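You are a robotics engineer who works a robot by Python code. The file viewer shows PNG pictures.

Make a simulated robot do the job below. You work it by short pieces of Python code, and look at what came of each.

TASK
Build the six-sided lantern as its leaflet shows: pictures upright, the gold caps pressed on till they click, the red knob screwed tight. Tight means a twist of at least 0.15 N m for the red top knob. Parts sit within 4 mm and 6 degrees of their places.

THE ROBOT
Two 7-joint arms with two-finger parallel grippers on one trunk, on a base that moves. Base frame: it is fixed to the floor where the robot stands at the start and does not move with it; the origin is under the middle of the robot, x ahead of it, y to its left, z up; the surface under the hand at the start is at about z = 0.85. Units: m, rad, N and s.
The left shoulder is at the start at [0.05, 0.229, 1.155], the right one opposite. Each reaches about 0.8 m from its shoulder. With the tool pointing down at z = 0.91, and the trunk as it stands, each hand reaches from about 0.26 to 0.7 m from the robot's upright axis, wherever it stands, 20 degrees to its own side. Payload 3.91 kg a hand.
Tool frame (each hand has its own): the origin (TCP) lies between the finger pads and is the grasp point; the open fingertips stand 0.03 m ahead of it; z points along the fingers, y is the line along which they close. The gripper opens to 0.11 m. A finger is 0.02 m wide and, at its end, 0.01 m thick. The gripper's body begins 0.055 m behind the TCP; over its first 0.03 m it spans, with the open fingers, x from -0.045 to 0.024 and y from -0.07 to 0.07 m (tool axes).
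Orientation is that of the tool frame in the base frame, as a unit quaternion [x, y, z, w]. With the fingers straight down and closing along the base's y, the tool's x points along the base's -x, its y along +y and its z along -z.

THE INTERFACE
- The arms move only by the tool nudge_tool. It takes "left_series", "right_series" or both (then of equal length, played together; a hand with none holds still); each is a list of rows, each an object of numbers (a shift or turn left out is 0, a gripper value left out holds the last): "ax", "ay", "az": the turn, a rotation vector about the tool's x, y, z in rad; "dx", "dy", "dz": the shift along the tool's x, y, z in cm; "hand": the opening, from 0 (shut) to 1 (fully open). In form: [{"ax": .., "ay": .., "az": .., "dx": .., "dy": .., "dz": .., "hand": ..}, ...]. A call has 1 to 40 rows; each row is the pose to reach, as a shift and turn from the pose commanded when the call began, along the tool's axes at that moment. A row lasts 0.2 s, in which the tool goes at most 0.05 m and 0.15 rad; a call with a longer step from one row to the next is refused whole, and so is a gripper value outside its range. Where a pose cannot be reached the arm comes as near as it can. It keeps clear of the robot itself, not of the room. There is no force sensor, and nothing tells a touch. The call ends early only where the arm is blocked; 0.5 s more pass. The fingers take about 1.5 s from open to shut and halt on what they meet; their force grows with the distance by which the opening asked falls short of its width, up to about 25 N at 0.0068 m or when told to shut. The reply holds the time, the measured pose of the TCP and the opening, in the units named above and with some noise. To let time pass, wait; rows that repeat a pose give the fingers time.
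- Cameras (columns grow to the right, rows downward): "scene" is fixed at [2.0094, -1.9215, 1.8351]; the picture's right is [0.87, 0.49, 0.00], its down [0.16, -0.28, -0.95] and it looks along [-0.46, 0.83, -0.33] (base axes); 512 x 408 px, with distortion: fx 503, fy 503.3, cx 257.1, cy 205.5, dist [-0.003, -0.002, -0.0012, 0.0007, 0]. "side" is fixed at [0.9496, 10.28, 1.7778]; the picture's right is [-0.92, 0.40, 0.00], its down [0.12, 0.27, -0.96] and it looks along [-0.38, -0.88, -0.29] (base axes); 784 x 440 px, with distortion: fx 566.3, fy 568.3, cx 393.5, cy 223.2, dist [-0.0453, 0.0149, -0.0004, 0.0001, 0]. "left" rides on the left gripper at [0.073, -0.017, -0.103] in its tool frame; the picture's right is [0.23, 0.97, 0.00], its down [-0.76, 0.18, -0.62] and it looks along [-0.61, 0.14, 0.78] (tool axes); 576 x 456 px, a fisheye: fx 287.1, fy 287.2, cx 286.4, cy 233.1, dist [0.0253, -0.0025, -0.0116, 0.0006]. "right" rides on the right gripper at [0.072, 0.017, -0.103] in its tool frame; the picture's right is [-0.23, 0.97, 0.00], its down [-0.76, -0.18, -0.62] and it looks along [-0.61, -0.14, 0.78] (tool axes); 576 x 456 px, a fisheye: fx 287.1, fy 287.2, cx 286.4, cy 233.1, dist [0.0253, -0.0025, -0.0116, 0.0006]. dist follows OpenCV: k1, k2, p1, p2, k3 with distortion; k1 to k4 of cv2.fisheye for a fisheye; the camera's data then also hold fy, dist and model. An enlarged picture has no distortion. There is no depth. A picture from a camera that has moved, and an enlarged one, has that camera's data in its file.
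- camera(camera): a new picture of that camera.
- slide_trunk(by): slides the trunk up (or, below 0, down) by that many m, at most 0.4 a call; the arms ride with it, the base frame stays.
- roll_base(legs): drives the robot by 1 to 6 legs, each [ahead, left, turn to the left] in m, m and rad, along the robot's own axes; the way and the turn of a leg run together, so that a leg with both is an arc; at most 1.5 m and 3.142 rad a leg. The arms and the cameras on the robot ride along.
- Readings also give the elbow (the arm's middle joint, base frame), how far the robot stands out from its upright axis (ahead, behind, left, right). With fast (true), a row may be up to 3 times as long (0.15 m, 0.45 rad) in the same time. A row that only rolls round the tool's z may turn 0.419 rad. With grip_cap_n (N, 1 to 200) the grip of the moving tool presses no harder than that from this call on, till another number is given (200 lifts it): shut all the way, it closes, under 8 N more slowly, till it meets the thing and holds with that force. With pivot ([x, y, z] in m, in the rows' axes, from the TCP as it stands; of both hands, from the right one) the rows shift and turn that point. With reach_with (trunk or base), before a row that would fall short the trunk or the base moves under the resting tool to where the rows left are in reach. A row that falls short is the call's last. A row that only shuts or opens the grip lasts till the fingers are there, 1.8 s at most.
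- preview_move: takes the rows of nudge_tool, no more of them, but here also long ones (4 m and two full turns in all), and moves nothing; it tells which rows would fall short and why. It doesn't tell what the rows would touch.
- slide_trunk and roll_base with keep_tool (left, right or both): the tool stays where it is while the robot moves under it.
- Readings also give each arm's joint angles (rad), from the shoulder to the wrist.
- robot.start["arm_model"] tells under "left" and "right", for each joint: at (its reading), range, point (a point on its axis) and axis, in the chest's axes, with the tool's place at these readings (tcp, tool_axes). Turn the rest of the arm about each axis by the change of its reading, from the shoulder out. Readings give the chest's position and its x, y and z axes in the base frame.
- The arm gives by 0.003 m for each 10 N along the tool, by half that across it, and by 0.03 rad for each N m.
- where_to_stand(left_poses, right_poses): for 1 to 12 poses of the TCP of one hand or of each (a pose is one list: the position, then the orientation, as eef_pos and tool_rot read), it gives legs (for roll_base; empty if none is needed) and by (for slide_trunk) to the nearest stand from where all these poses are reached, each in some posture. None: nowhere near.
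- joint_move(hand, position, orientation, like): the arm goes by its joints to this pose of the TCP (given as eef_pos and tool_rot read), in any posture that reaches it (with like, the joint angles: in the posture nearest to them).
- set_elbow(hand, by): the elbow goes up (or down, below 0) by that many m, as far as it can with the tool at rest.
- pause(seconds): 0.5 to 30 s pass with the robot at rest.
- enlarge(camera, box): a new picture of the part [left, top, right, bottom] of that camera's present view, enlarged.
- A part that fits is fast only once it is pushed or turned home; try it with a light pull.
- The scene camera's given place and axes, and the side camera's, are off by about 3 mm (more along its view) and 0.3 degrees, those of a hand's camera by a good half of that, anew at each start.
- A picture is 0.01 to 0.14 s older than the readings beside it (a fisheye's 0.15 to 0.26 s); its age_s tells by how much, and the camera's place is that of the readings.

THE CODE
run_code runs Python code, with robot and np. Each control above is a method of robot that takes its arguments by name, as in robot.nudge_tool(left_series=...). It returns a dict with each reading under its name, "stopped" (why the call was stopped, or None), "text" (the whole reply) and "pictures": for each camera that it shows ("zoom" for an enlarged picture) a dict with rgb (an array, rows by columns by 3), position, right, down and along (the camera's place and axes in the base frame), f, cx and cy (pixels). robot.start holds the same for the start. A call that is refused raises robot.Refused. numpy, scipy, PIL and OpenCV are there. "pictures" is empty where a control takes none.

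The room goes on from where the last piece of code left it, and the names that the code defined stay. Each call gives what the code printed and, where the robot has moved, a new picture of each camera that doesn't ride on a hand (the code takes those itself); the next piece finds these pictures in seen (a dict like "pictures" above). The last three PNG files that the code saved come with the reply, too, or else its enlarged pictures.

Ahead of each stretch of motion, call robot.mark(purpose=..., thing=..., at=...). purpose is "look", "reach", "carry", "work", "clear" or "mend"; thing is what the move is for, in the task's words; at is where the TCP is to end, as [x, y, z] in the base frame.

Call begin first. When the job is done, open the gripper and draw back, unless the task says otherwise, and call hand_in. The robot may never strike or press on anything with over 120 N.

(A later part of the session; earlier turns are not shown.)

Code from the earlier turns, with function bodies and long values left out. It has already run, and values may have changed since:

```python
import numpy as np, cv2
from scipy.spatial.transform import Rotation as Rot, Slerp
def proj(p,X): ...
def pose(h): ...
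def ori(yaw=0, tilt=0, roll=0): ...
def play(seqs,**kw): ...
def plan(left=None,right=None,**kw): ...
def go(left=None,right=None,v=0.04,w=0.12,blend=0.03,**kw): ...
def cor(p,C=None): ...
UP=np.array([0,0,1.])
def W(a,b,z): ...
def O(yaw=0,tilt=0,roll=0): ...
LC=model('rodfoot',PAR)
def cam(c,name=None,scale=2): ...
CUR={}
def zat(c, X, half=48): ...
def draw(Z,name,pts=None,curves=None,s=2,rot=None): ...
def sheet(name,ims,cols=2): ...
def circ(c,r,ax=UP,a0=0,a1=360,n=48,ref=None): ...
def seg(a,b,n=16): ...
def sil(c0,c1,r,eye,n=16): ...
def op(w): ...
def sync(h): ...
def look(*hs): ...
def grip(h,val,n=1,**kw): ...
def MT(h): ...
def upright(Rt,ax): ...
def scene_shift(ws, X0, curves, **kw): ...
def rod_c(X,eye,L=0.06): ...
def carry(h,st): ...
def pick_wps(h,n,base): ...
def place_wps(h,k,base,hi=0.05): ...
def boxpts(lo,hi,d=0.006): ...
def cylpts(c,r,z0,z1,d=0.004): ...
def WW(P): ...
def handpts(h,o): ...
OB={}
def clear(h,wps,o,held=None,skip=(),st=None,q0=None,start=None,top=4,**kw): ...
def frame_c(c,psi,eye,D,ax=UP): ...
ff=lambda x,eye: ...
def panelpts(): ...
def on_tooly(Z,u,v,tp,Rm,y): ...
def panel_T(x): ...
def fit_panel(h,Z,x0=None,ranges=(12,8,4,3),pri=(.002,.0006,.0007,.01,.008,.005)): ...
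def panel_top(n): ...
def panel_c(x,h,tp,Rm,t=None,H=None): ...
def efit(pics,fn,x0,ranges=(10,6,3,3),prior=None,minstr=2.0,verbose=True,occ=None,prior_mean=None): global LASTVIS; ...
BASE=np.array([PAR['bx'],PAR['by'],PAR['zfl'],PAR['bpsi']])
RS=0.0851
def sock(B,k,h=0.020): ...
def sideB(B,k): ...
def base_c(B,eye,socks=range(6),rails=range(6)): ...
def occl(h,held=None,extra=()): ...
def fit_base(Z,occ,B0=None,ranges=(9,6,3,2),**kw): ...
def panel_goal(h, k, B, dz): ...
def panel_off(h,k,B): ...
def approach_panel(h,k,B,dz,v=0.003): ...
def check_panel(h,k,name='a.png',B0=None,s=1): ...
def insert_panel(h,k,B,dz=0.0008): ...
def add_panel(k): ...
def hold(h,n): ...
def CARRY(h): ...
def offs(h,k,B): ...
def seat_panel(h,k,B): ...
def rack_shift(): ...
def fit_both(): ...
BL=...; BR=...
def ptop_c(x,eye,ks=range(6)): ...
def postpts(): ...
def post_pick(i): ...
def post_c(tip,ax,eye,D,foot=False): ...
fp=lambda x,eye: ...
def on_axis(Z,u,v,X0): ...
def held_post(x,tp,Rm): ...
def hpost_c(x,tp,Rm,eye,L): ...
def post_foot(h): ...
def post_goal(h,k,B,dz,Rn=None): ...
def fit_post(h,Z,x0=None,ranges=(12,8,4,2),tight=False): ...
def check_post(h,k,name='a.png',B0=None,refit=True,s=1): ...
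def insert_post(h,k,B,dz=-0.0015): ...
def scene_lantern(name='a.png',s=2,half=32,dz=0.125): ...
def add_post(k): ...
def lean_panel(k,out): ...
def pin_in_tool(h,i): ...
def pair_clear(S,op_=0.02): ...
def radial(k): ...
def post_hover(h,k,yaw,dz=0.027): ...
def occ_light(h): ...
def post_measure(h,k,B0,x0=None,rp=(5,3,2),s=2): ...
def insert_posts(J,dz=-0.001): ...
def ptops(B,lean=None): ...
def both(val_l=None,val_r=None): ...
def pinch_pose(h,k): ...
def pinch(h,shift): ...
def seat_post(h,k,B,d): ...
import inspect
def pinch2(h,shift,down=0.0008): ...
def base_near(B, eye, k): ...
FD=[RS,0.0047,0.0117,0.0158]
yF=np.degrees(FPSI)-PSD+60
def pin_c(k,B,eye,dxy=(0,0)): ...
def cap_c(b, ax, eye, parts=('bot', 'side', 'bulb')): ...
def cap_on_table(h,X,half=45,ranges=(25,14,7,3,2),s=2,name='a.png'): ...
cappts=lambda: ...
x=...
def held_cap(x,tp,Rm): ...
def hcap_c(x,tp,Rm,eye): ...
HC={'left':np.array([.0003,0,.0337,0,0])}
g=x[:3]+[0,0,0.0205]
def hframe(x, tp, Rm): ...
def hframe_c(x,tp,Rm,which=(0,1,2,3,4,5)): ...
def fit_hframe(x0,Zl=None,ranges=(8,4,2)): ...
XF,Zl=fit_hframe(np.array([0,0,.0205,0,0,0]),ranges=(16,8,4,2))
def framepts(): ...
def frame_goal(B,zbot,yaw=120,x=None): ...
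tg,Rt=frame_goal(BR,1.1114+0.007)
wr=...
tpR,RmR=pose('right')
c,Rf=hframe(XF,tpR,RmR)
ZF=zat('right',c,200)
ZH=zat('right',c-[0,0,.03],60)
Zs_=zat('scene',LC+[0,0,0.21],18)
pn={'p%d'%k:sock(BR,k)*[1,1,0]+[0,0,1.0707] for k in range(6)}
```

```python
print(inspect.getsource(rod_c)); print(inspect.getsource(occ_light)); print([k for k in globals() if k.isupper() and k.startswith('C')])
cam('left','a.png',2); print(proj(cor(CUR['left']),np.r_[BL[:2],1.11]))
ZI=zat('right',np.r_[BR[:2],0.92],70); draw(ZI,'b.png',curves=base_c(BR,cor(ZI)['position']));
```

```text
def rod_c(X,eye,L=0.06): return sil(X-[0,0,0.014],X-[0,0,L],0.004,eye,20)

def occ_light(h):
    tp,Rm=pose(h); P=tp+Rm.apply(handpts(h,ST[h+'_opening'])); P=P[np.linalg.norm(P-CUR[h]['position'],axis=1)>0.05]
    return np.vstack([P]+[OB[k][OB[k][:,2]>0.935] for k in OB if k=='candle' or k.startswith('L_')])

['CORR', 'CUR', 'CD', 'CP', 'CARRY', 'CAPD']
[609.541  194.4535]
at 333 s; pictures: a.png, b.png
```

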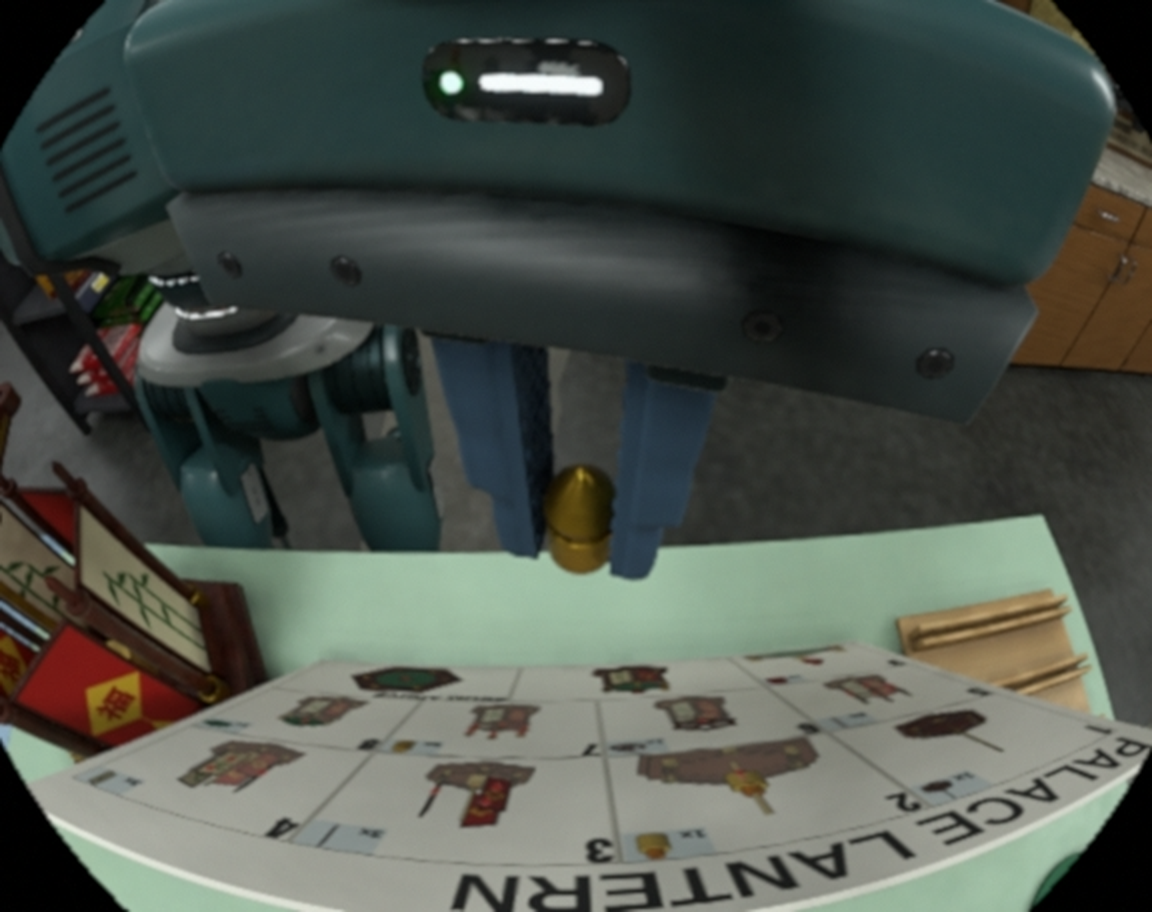

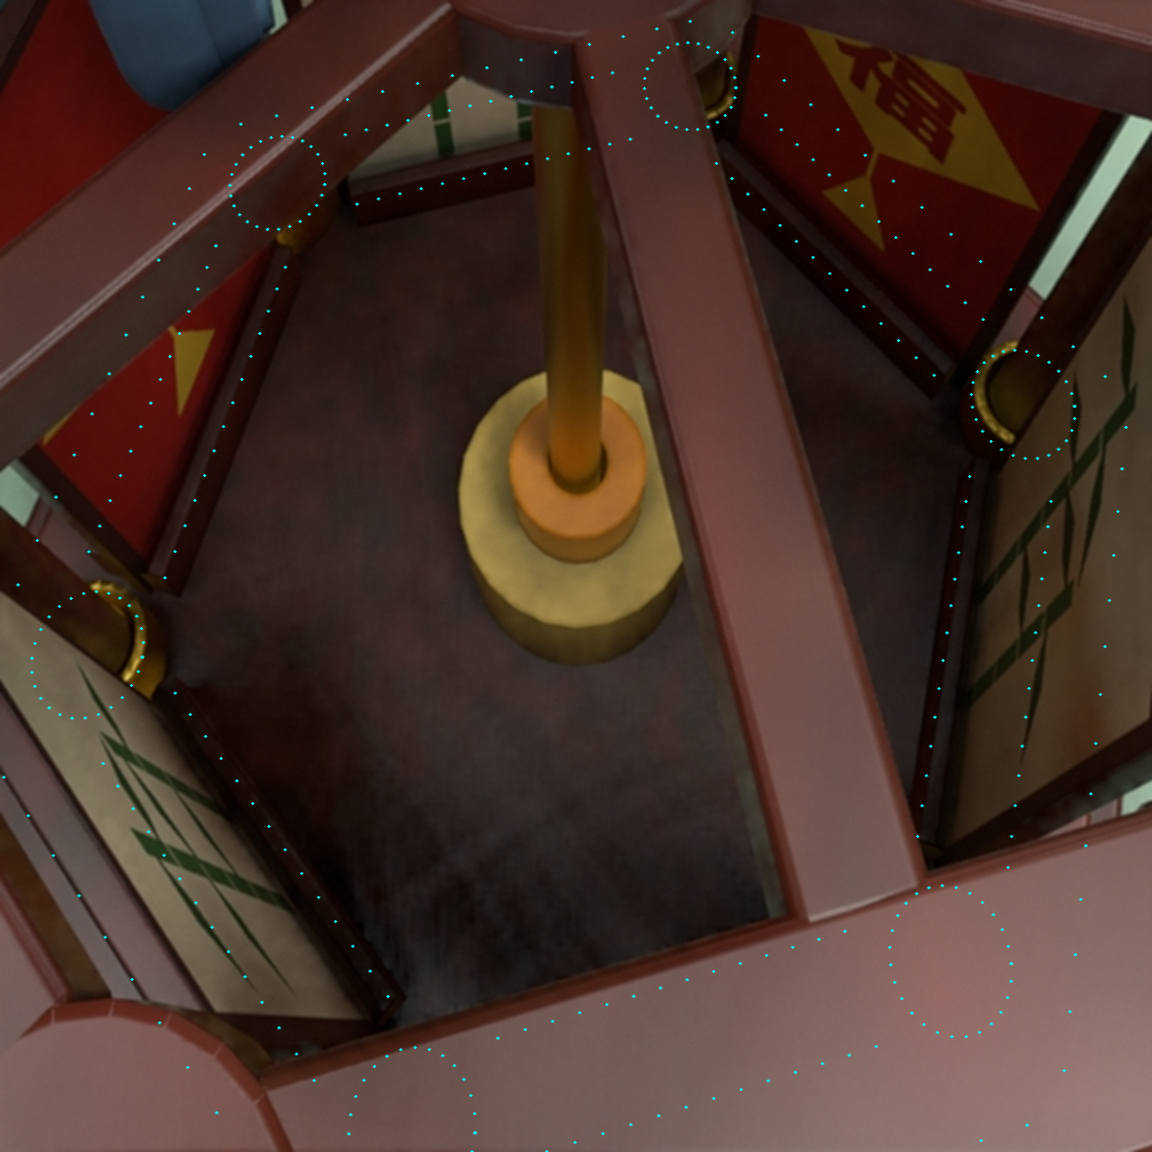

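```python
def occ_frame():
    tp,Rm=pose('right'); c,Rf=hframe(XF,tp,Rm); P=framepts()-[0,0,.0199]
    return np.vstack([occ_light('right'),c+Rf.apply(P)])
def inner_c(B,eye):
    L=[]
    for k in range(6):
        c,al,nv=sideB(B,k); c=c+[0,0,.018]-nv*.0073
        if k in(0,1,2,5): L.append(seg(c-al*.028,c+al*.028,14))
        if k in(0,1,2): L.append(seg(c-al*.028-[0,0,.018],c+al*.028-[0,0,.018],14))
    for k in(0,3): L.append(circ(sock(B,k),.0094,UP,-55,55,20,ref=B[:3]-sock(B,k)))
    L+=sil(np.r_[B[:2],0.95],np.r_[B[:2],1.03],.004,eye,20)
    return L
oc=occ_frame()
B=efit([ZI],inner_c,BR,ranges=(8,5,3,2),prior=[.003,.003,.0002,.002],occ=oc); print((B-BR)*1000)
draw(ZI,'a.png',curves=[np.vstack(inner_c(B,cor(ZI)['position']))[LASTVIS[0]]])
hubb=c+Rf.apply([0,0,.012]); print('hub - rod mm (base)',(hubb[:2]-B[:2])*1000,'in tool',RmR.inv().apply(np.r_[hubb[:2]-B[:2],0])*1000)
Zp=[zat('right',sock(B,k)*[1,1,0]+[0,0,1.06],25) for k in(0,1,3)]
def pin_c(X,eye): return sil(np.r_[X[:2],1.048],np.r_[X[:2],1.062],.004,eye,8)+[circ(np.r_[X[:2],1.0467],.008,UP,n=24)]
sheet('b.png',[draw(z,None,curves=pin_c(sock(B,k),cor(z)['position']),pts={'':np.r_[sock(B,k)[:2],1.0707]},s=1) for z,k in zip(Zp,(0,1,3))])
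Zs2=zat('scene',np.r_[BASE[:2],1.11],8); draw(Zs2,'c.png',curves=rod_c(np.r_[B[:2],1.1114],cor(Zs2)['position'])+hframe_c(XF,tpR,RmR,(0,1,2,3,4,5)));
```

```text
efit [ 0.5579 -0.3511  0.8785 -0.2361] n 158 med 0.37 in 0.82
[ 0.3781  1.8725  0.2757 -0.9791]
hub - rod mm (base) [ 0.6644 -1.8623] in tool [ 1.9733 -0.1246 -0.0007]
at 337 s; pictures: a.png, b.png, c.png
```

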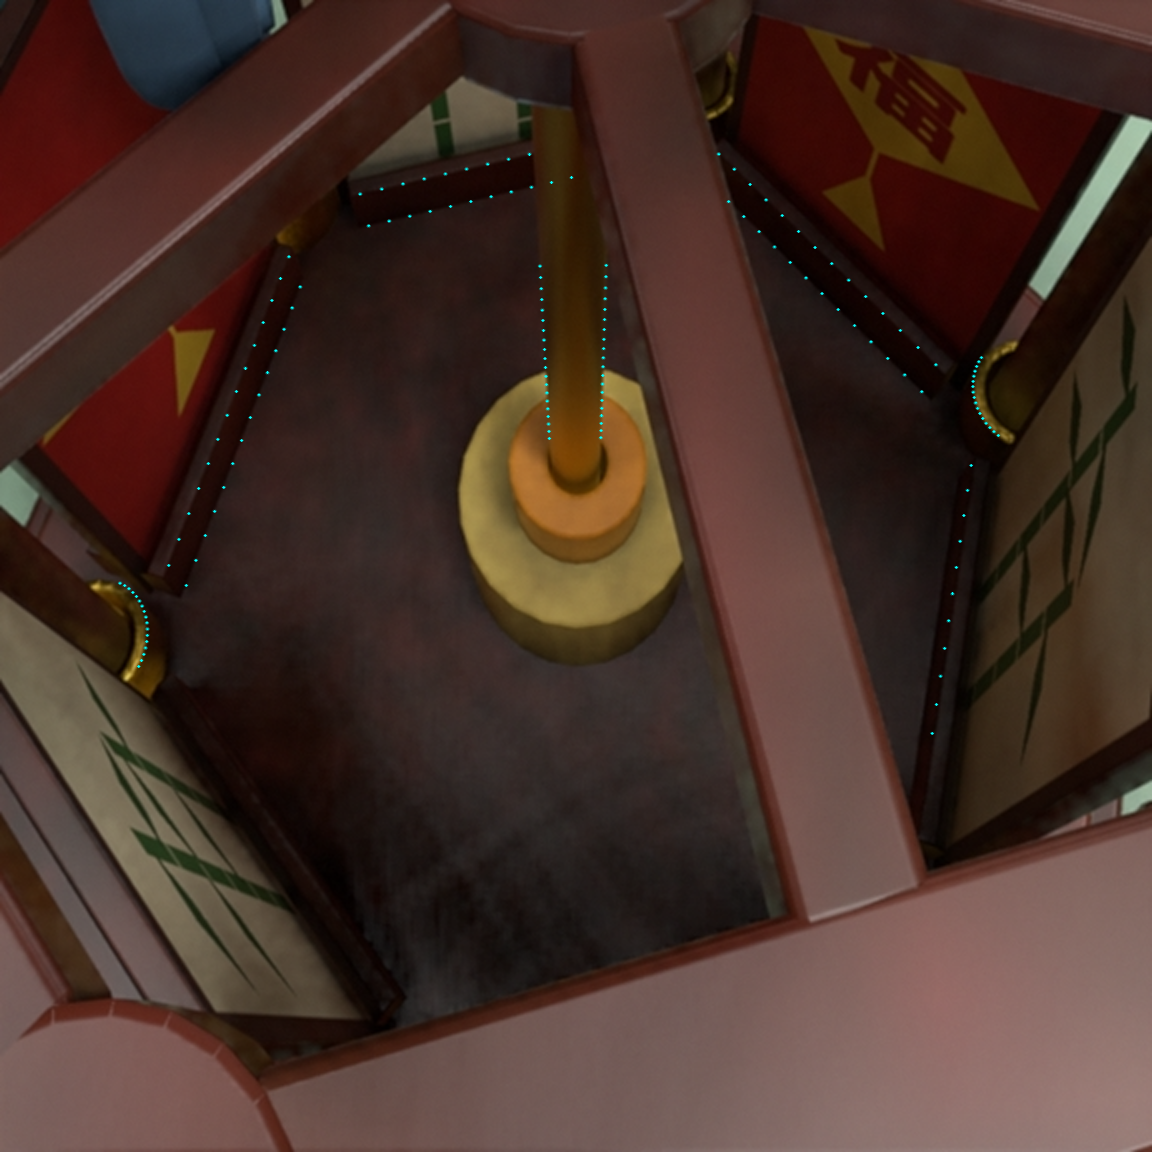

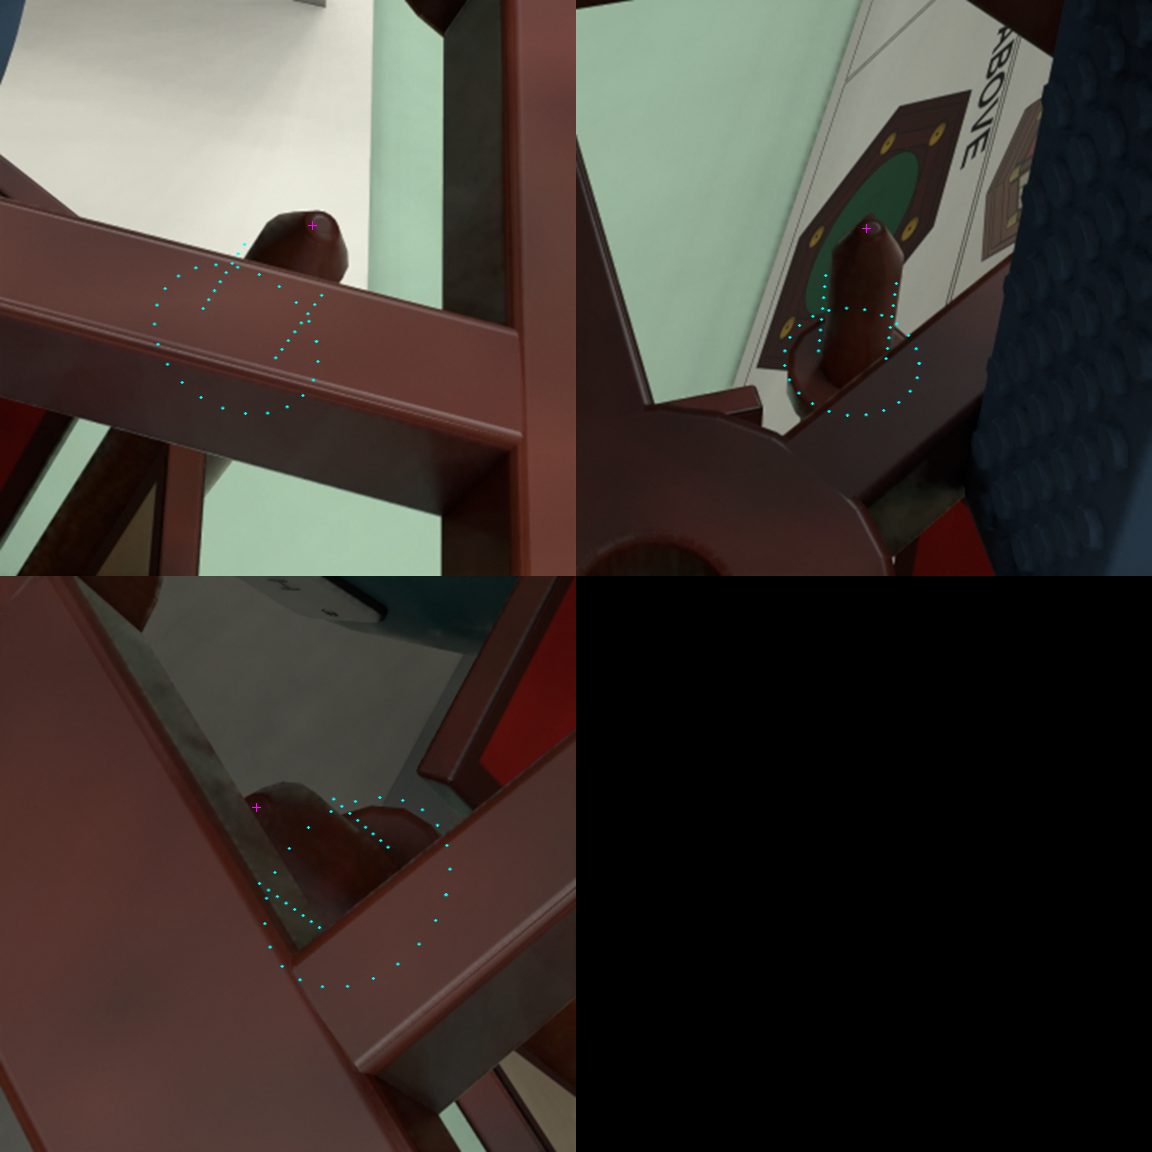

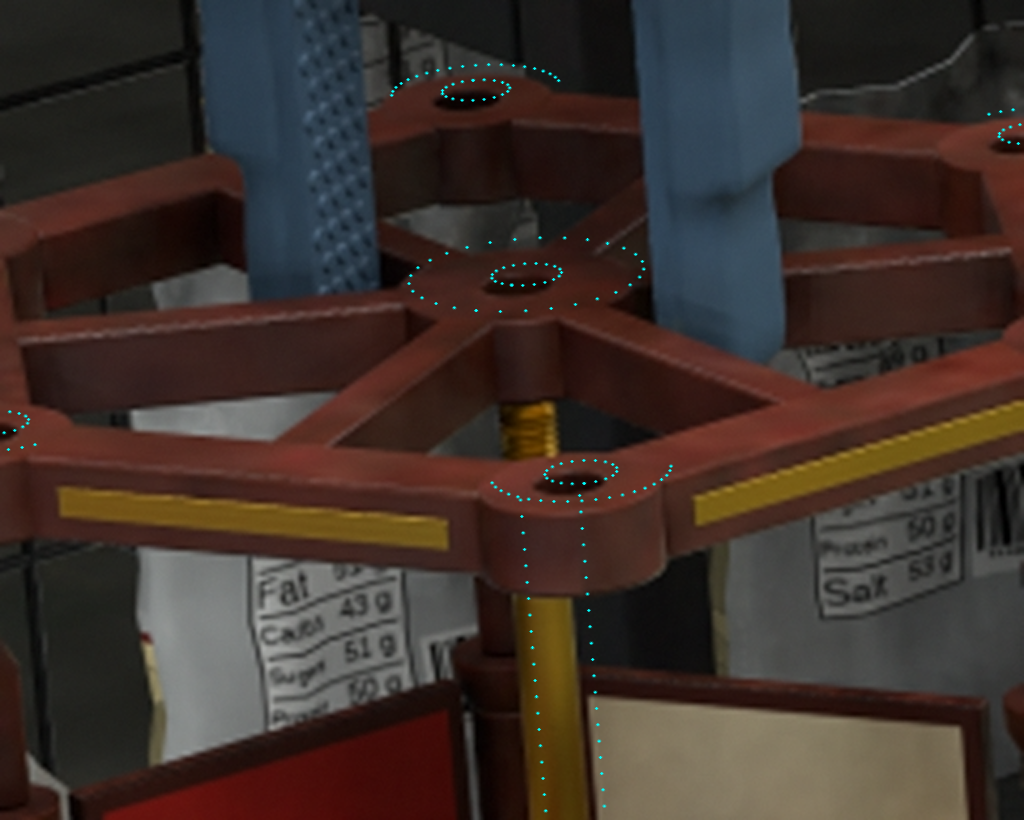

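```python
def lateral_fix(meas):
    A=np.array([m[0][:2] for m in meas]); b=np.array([m[1] for m in meas]); return np.linalg.lstsq(A,b,rcond=None)[0]
tpR,RmR=pose('right'); c,Rf=hframe(XF,tpR,RmR); hubb=c+Rf.apply([0,0,.012])
# hand camera: hub top hole + rod's upper part
eye=cor(ZH)['position']; e1=np.cross(hubb-eye,UP); e1/=np.linalg.norm(e1)
xh=efit([ZH],lambda x,eye: [circ(c+x[0]*e1,.005+x[1],n=40),circ(c+x[0]*e1,.0158+x[2],UP,-25,-8,8,ref=eye-c),circ(c+x[0]*e1,.0158+x[2],UP,120,150,8,ref=eye-c),circ(c+x[0]*e1,.0158+x[2],UP,-115,-85,8,ref=eye-c)],[0,0,0],ranges=(5,3,2),prior=[.001,.0005,.0005])
def rodtop(x,eye):
    X=np.r_[hubb[:2],0]+x[0]*e1; a=sil(X+[0,0,1.0]+x[1]*e1*(-.11),X+[0,0,1.078]+x[1]*e1*(-.033),.004,eye,30); return a
xr=efit([ZH],rodtop,[0,0],ranges=(10,5,3,2),prior=[.003,.003],occ=occ_frame())
draw(ZH,'a.png',curves=[np.vstack(rodtop(xr,eye))[LASTVIS[0]]]+[circ(c+xh[0]*e1,.005+xh[1],n=40)],s=1)
m1=(e1,xh[0]-xr[0])
Zs3=zat('scene',np.r_[BASE[:2],1.10],10)
Xr,f1,f2=scene_shift(Zs3,np.r_[B[:2],1.1114]-0.002*np.array([.73,.68,0]),lambda X,eye: sil(X-[0,0,.03],X-[0,0,.07],.004,eye,30),ranges=(6,3,2))
Xh,f1,f2=scene_shift(Zs3,c,lambda X,eye: [circ(X,.005,n=24),circ(X+RS*Rf.apply([np.cos(np.radians(-30)),np.sin(np.radians(-30)),0]),.0047,n=24)],ranges=(8,4,2))
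draw(Zs3,'b.png',curves=sil(Xr-[0,0,.03],Xr-[0,0,.07],.004,cor(Zs3)['position'],30)+[circ(Xh,.005,n=24)])
m2=(f1,(Xh-Xr)@f1); print(m1,m2); dd=lateral_fix([m1,m2]); print('hub-rod',dd*1000,'tool',RmR.inv().apply(np.r_[dd,0])*1000)
```

```text
efit [-0.     -0.     -0.0003] n 56 med 0.50 in 0.77
efit [-0.0004  0.0002] n 39 med 0.43 in 0.95
efit [-0.0002 -0.0012] n 57 med 0.18 in 1.00
efit [-0.0017 -0.0014] n 48 med 0.74 in 0.67
(array([ 0.9985,  0.0544, -0.    ]), np.float64(0.0003806210411736126)) (array([ 0.7342,  0.6789, -0.    ]), np.float64(-0.00027723486596210547))
hub-rod [ 0.4287 -0.872 ] tool [ 0.9564 -0.1714 -0.0008]
at 339 s; pictures: a.png, b.png
```

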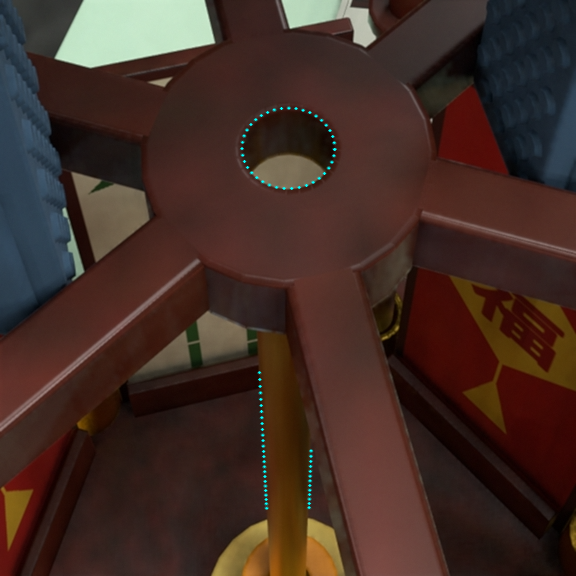

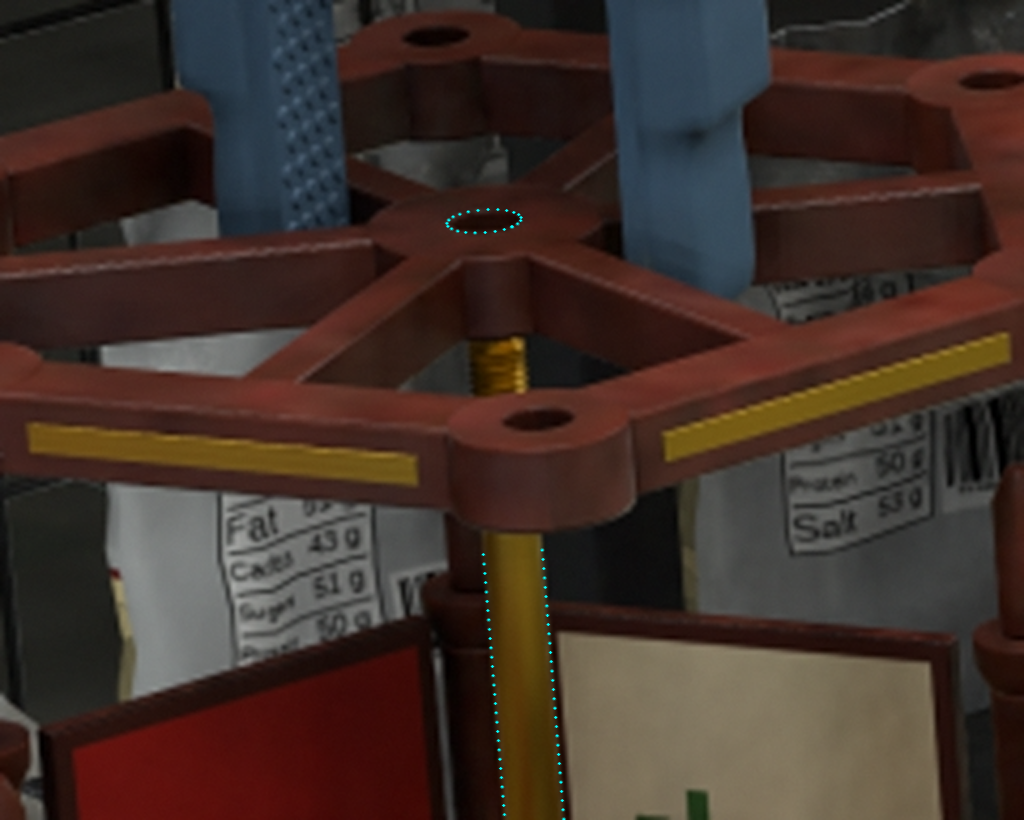

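```python
cor_=np.array([-0.00045,0.00105,0])
go(right=[(tpR+cor_-[0,0,.004],RmR,None,0.002),(tpR+cor_-[0,0,.0135],RmR,None,0.003)],blend=0.001); look()
t2,R2=pose('right'); print((t2-tpR)*1000)
cam('scene'); Zs_=zat('scene',LC+[0,0,0.21],18); draw(Zs_,'a.png')
c,Rf=hframe(XF,t2,R2); ZH=zat('right',c-[0,0,.01],60); draw(ZH,'b.png',curves=hframe_c(XF,t2,R2,()),s=1);
```

```text
right p [ 0.5572 -0.3526  1.1374] z [-0.0036 -0.0048 -1.    ] y [-0.9612 -0.2758  0.0048] open 0.0492 q [ 1.73  0.27 -1.43  1.92  1.78 -1.7  -0.43] elb [ 0.5  -0.64  1.29]
[ -1.4564  -0.5835 -13.7015]
at 349 s; pictures: scene, side, a.png, b.png
```

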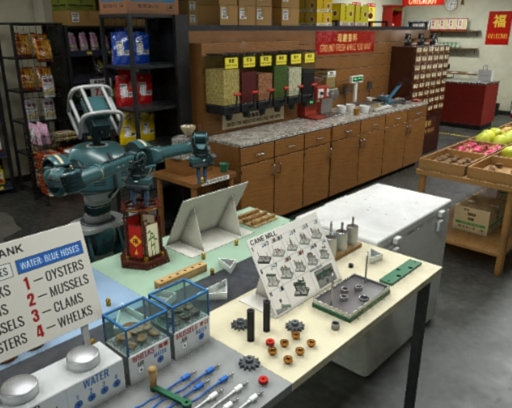

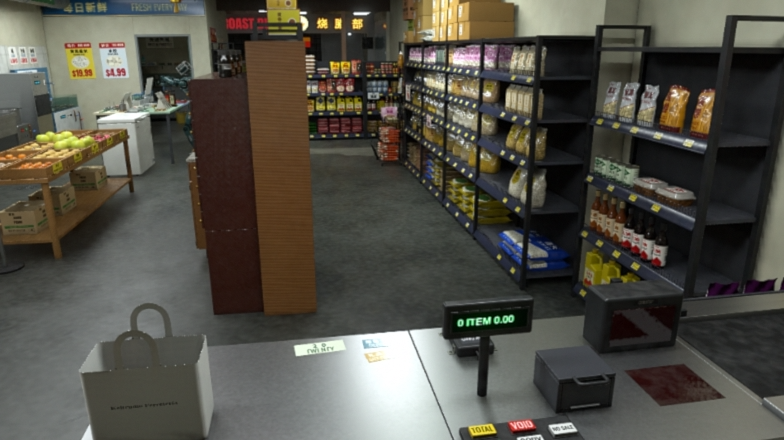

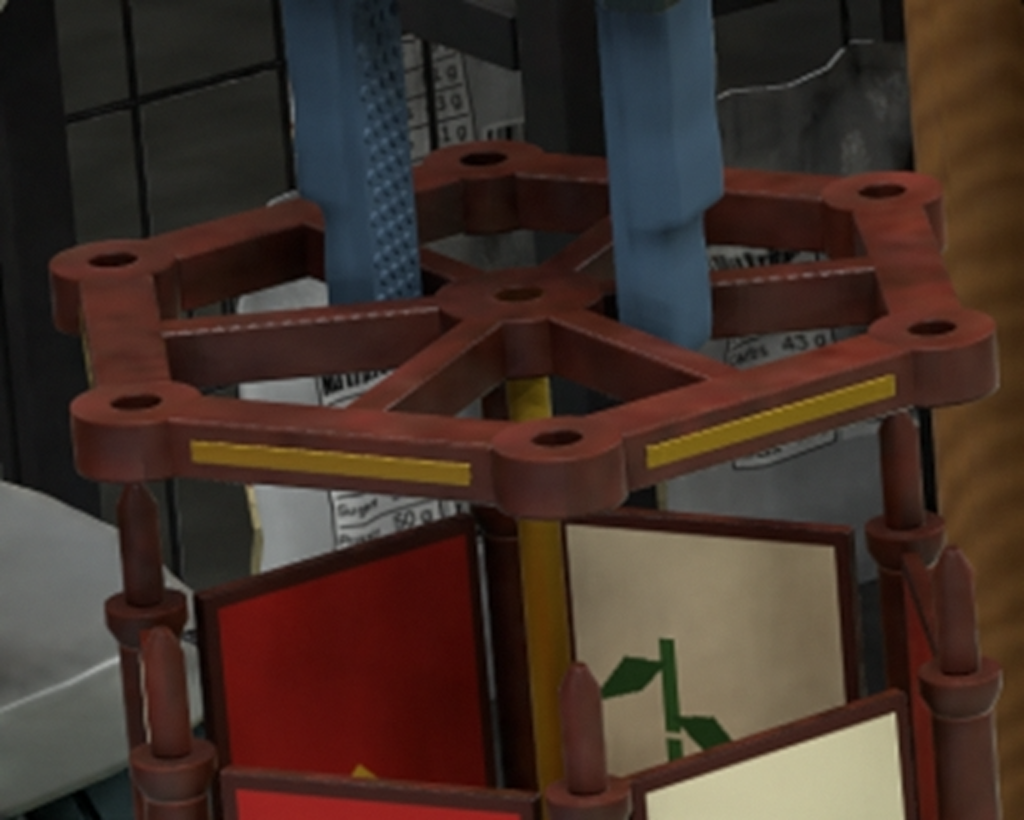

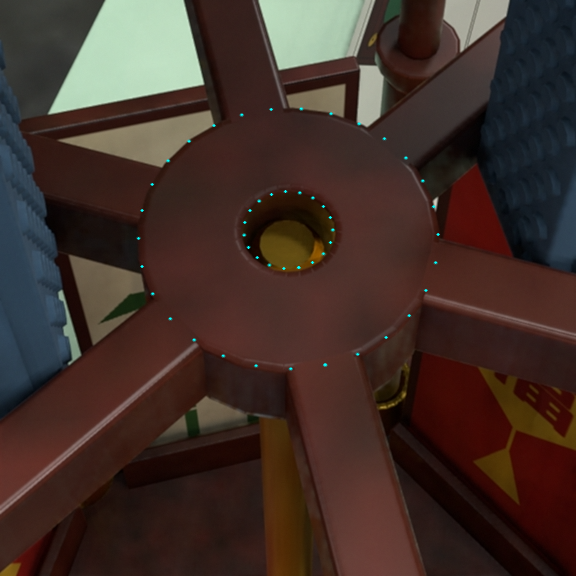

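```python
t2,R2=pose('right'); c,Rf=hframe(XF,t2,R2); dz=(c[2]-0.012)-1.0735
go(right=[(t2-[0,0,dz],R2)],v=0.007); look()
t2,R2=pose('right'); c,Rf=hframe(XF,t2,R2)
cam('scene'); Zs_=zat('scene',LC+[0,0,0.19],17); draw(Zs_,'a.png')
Zl=[zat('right',c,40)]+[zat('right',c+RS*Rf.apply([np.cos(a),np.sin(a),0]),45) for a in np.radians([30,-30,90,-90])]
hp=[c+Rf.apply([0,0,0])+RS*Rf.apply([np.cos(a),np.sin(a),0]) for a in np.radians(30+60*np.arange(6))]
sheet('b.png',[draw(z,None,pts={'%d'%i:np.r_[p[:2],1.0707] for i,p in enumerate(hp)},s=1) for z in Zl],cols=3)
```

```text
right p [ 0.5586 -0.3531  1.105 ] z [-0.0036 -0.0048 -1.    ] y [-0.9612 -0.2758  0.0048] open 0.0492 q [ 1.69  0.28 -1.49  1.94  1.72 -1.64 -0.42] elb [ 0.5  -0.65  1.27]
at 361 s; pictures: scene, side, a.png, b.png
```

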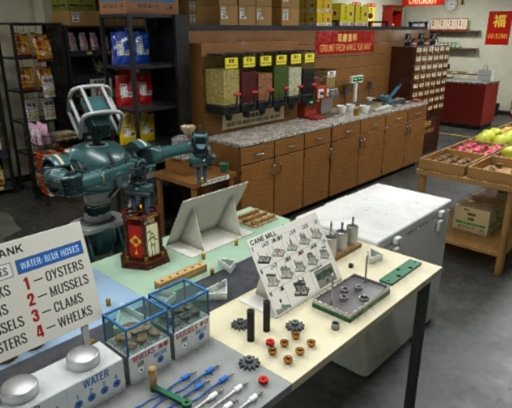

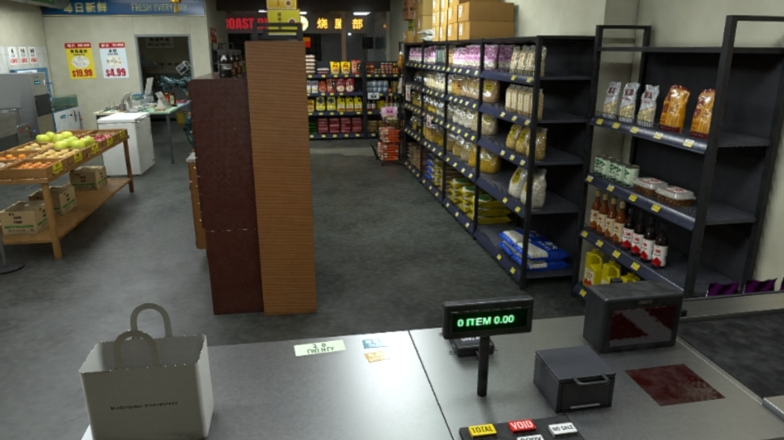

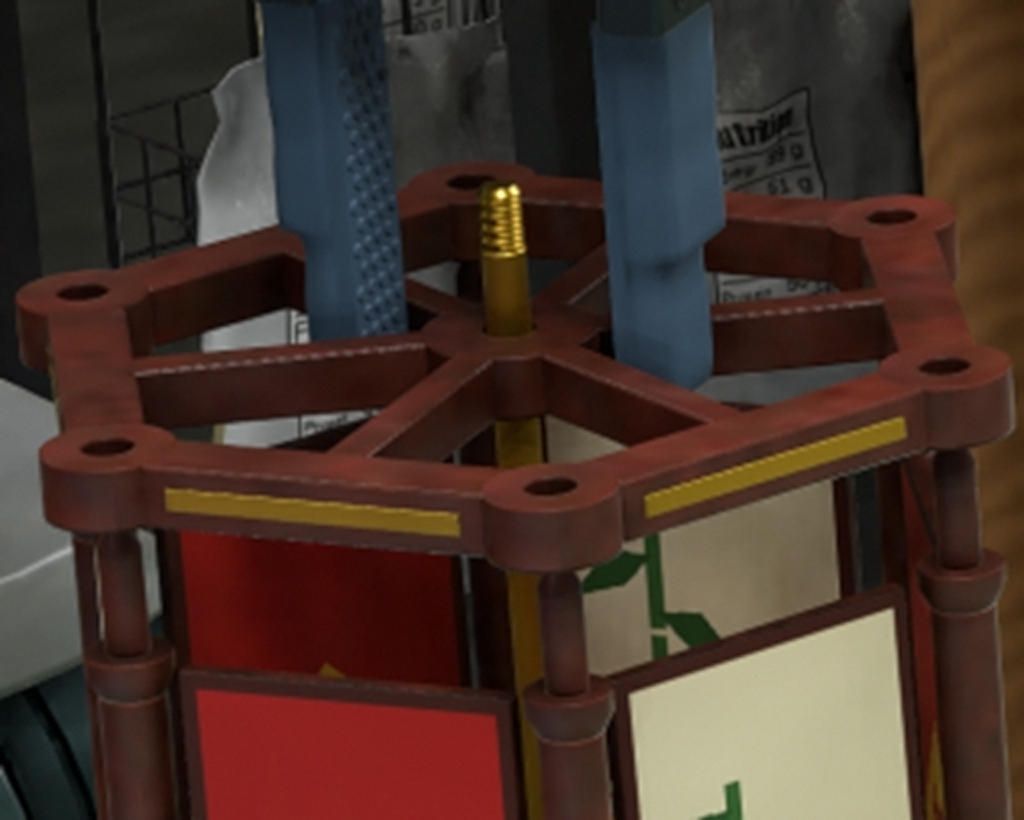

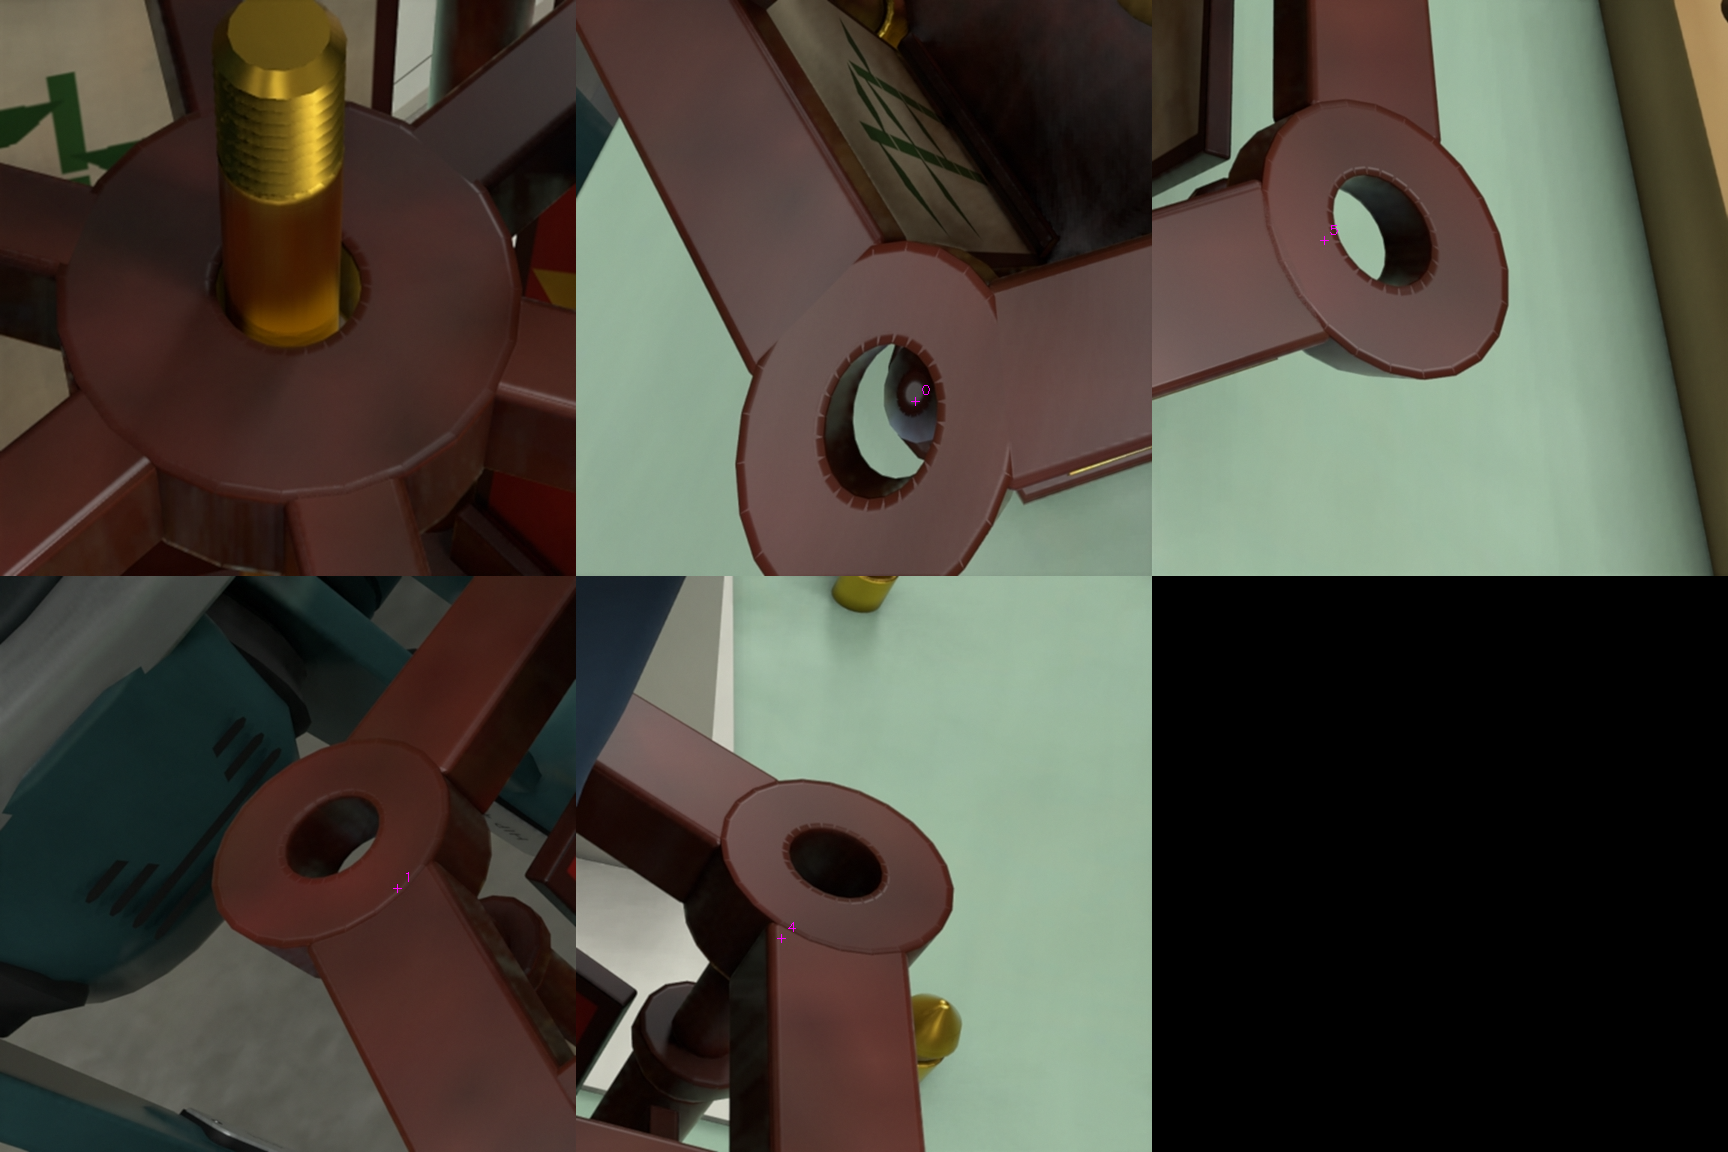

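```python
t2,R2=pose('right'); c,Rf=hframe(XF,t2,R2); sh=R2.apply([0.0003,0.0003,0])
robot.mark(purpose='carry',thing='top frame',at=list(map(float,t2-[0,0,.027])))
go(right=[(t2+sh-[0,0,.010],R2,None,0.003),(t2+sh-[0,0,.022],R2,None,0.005),(t2+sh-[0,0,.0272],R2,None,0.003)],blend=0.001); look()
t3,R3=pose('right'); print((t3-t2)*1000); c,Rf=hframe(XF,t3,R3); print('frame bottom',c[2]-.012)
cam('scene'); Zs_=zat('scene',LC+[0,0,0.18],17); draw(Zs_,'a.png')
ZF=zat('right',c,200); draw(ZF,'b.png',curves=hframe_c(XF,t3,R3,(0,1,4,5)));
```

```text
right p [ 0.5555 -0.3527  1.0782] z [-0.0012 -0.0016 -1.    ] y [-0.9612 -0.2758  0.0016] open 0.049 q [ 1.64  0.28 -1.53  1.96  1.66 -1.6  -0.42] elb [ 0.5  -0.64  1.26]
[ -0.5318  -0.1727 -25.8194]
frame bottom 1.0480120842321403
at 371 s; pictures: scene, side, a.png, b.png
```

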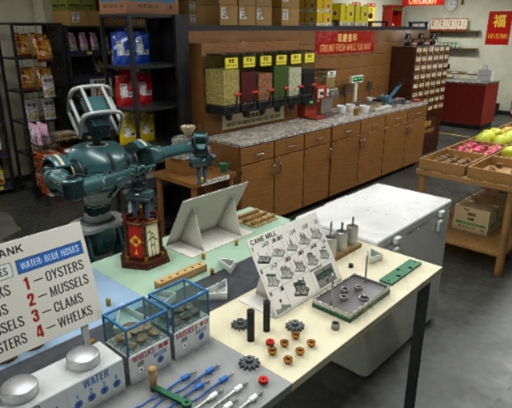

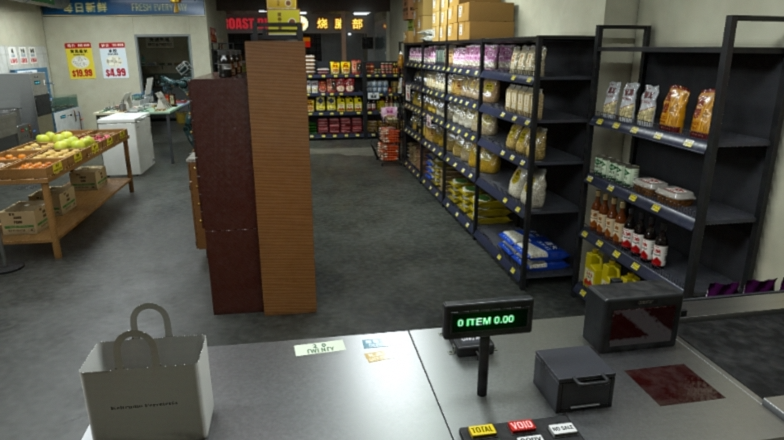

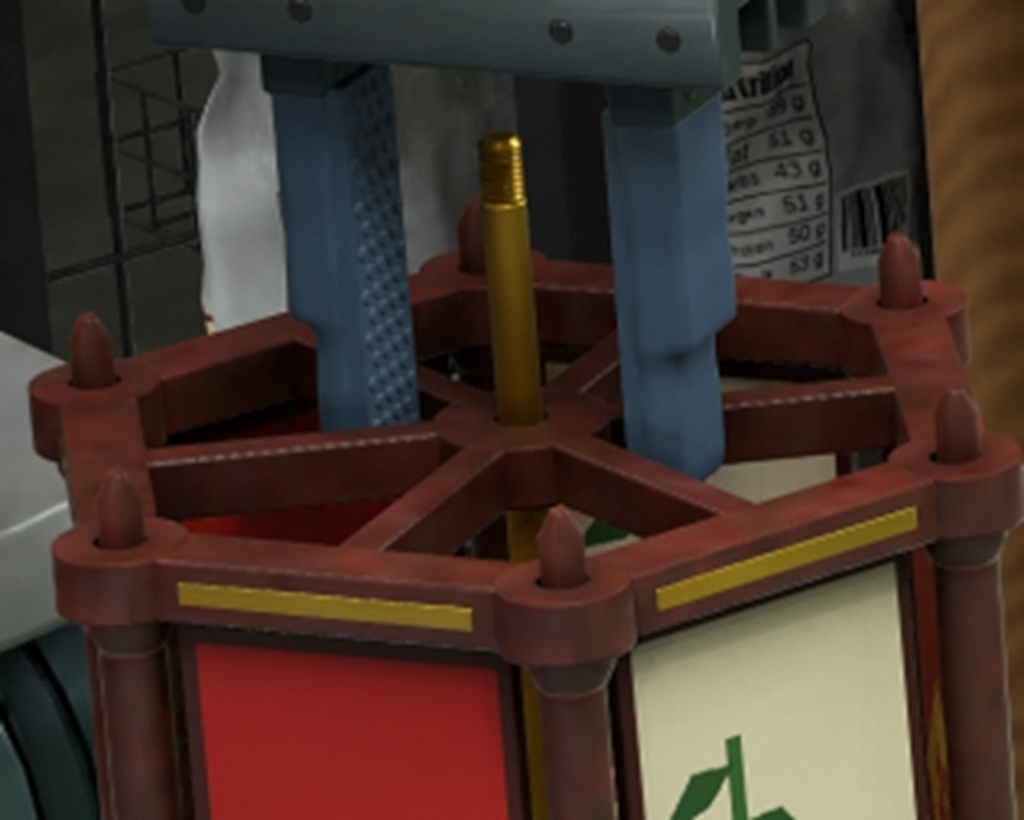

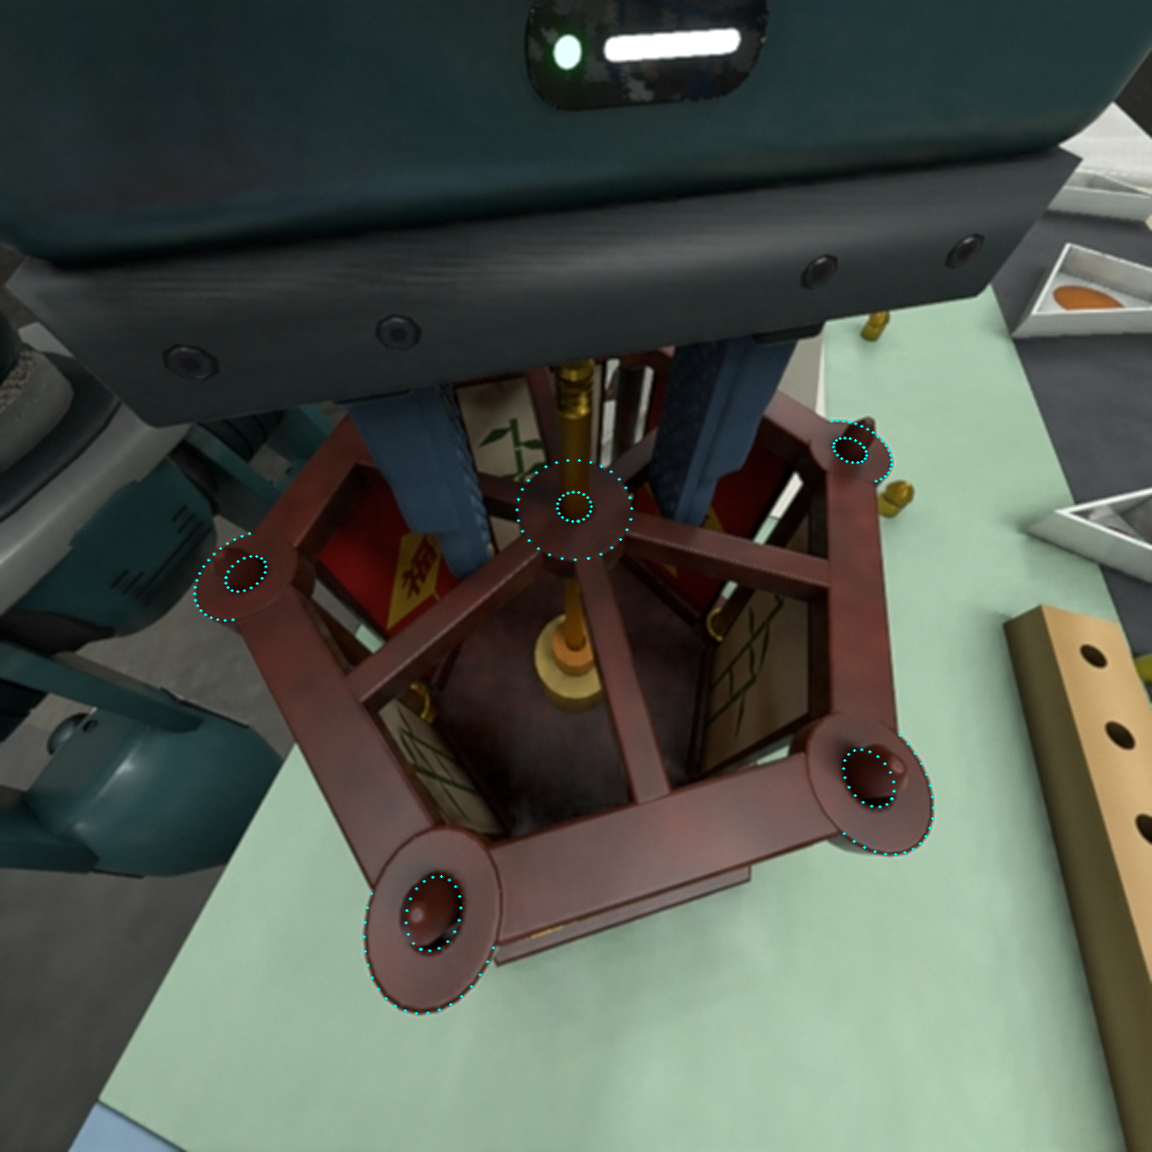

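```python
for k,(tip,hole) in {5:((559,506),(562,580)),4:((118,469),(121,541)),0:((957,390),(958,456))}.items():
    X0=sock(BASE,k); print(k,on_axis(Zs_,*tip,X0)[2]-on_axis(Zs_,*hole,X0)[2],on_axis(Zs_,*tip,X0)[2])
ZT=1.0587
def lframe():
    P=framepts()-[0,0,.0199]; return np.r_[BASE[:2],ZT]+ori(np.degrees(BASE[3])).apply(P)
OB['L_frame']=lframe()
def pin(B,k,z=ZT): return np.r_[sock(B,k)[:2],z]
def cap_goal(h,X,Rn,dz):
    # tool pose with the held cap upright, its bottom dz over X
    b,ax=held_cap(HC[h],np.zeros(3),Rot.identity()); Rt=upright(Rn,ax); return X+[0,0,dz]-Rt.apply(b),Rt
c6=W(0.864,-0.548,0.8841)
t3,R3=pose('right'); tl,Rl=pose('left')
wr=[(t3+[0,0,.08],R3,op(0.066),0.02),(W(0.70,-0.40,1.15),O(105),op(0.04)),(c6+[0,0,.13],O(90)),(c6+[0,0,.05],O(90),None,0.025)]
clear('right',wr+[(c6,O(90))],0.066,top=6,blend=0.02)
tg,Rt=cap_goal('left',pin(BL,5),O(146),0.017)
wl=[(W(0.66,-0.10,1.17),O(155),None,0.03),(tg+[0,0,.045],Rt,None,0.03),(tg,Rt,None,0.012)]
clear('left',wl,0.017,held=cappts(),top=6,blend=0.02)
```

```text
5 0.013936778024419283 1.0714753481410075
4 0.013636561350662602 1.071276619008044
0 0.012726745295952302 1.0699348274829177
rows 22 ik err 0.0002 margin 0.22 q [ 1.28  0.63 -1.57  0.91  1.48 -1.29 -1.28] hand-table 3mm@21 hand-L_frame 8mm@0 hand-rod 25mm@0 hand-L_p5 26mm@0 hand-L_p3 30mm@0 hand-L_post0 31mm@0
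rows 20 ik err 0.0002 margin 0.12 q [ 1.73  0.15 -1.55  1.59 -1.41  1.61  0.86] held-L_post5 5mm@19 hand-L_post5 10mm@19 held-L_frame 17mm@19 hand-L_frame 21mm@19 held-L_p5 32mm@19 held-L_p4 33mm@19
at 371 s; pictures: none, as the robot has not moved
```

```python
robot.mark(purpose='clear',thing='top frame',at=list(map(float,t3+[0,0,.08])))
S=plan(left=wl,right=wr,blend=0.02); S['left']=hold('left',3)+S['left']; pair_clear(S,0.06)
```

```text
hands apart 213 mm at row 22
at 371 s; pictures: none, as the robot has not moved
```

```python
grip('right',op(0.066)); sync('right'); t3,R3=pose('right'); wr[0]=(t3+[0,0,.08],R3,op(0.066),0.02)
S=plan(left=wl,right=wr,blend=0.02); S['left']=hold('left',3)+S['left']
robot.mark(purpose='carry',thing='gold cap',at=list(map(float,tg-[0,0,.017])))
play(S); look()
x6,im6=cap_on_table('right',c6,half=50,ranges=(45,25,14,7,3,2),s=1,name='c.png')
tl,Rl=pose('left'); Z=zat('left',pin(BL,5)+[0,0,.01],70)
def boss_c(X,k,eye,psi=None):
    a=BASE[3]+np.radians(30+60*k); e=np.array([np.cos(a),np.sin(a),0]); L=[circ(X,.0117,UP,-80,80,30,ref=e)]
    for sg in(1,-1):
        u=Rot.from_rotvec([0,0,sg*np.radians(120)]).apply(e); n=np.cross(UP,u)
        for w in(.0078,-.0078): L.append(seg(X+u*.013+n*w,X+u*.036+n*w,10))
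    return L
draw(Z,'a.png',curves=boss_c(pin(BL,5),5,None)+hcap_c(HC['left'],tl,Rl,None)+[circ(pin(BL,5),.0047)])
cam('scene'); Zs_=zat('scene',pin(BASE,5),10); draw(Zs_,'b.png');
```

```text
opening 0.0659 None
left p [ 0.6159 -0.4128  1.1079] z [ 0.0034  0.0028 -1.    ] y [-0.7408 -0.6718 -0.0045] open 0.0171 q [ 1.74  0.15 -1.56  1.59 -1.41  1.61  0.86] elb [ 0.63 -0.11  1.28]
right p [ 0.7101 -0.7347  0.9317] z [ 0.0003  0.0028 -1.    ] y [-0.9728  0.2317  0.0003] open 0.04 q [ 1.36  0.69 -1.55  1.02  1.49 -1.39 -1.24] elb [ 0.42 -0.74  1.18]
efit [ 0.7063 -0.7308  0.8507] n 50 med 0.64 in 0.74
right cap [ 0.8586 -0.5439  0.8507] in tool mm [-2.2  4.4 81. ]
at 379 s; pictures: scene, side, c.png, a.png, b.png
```

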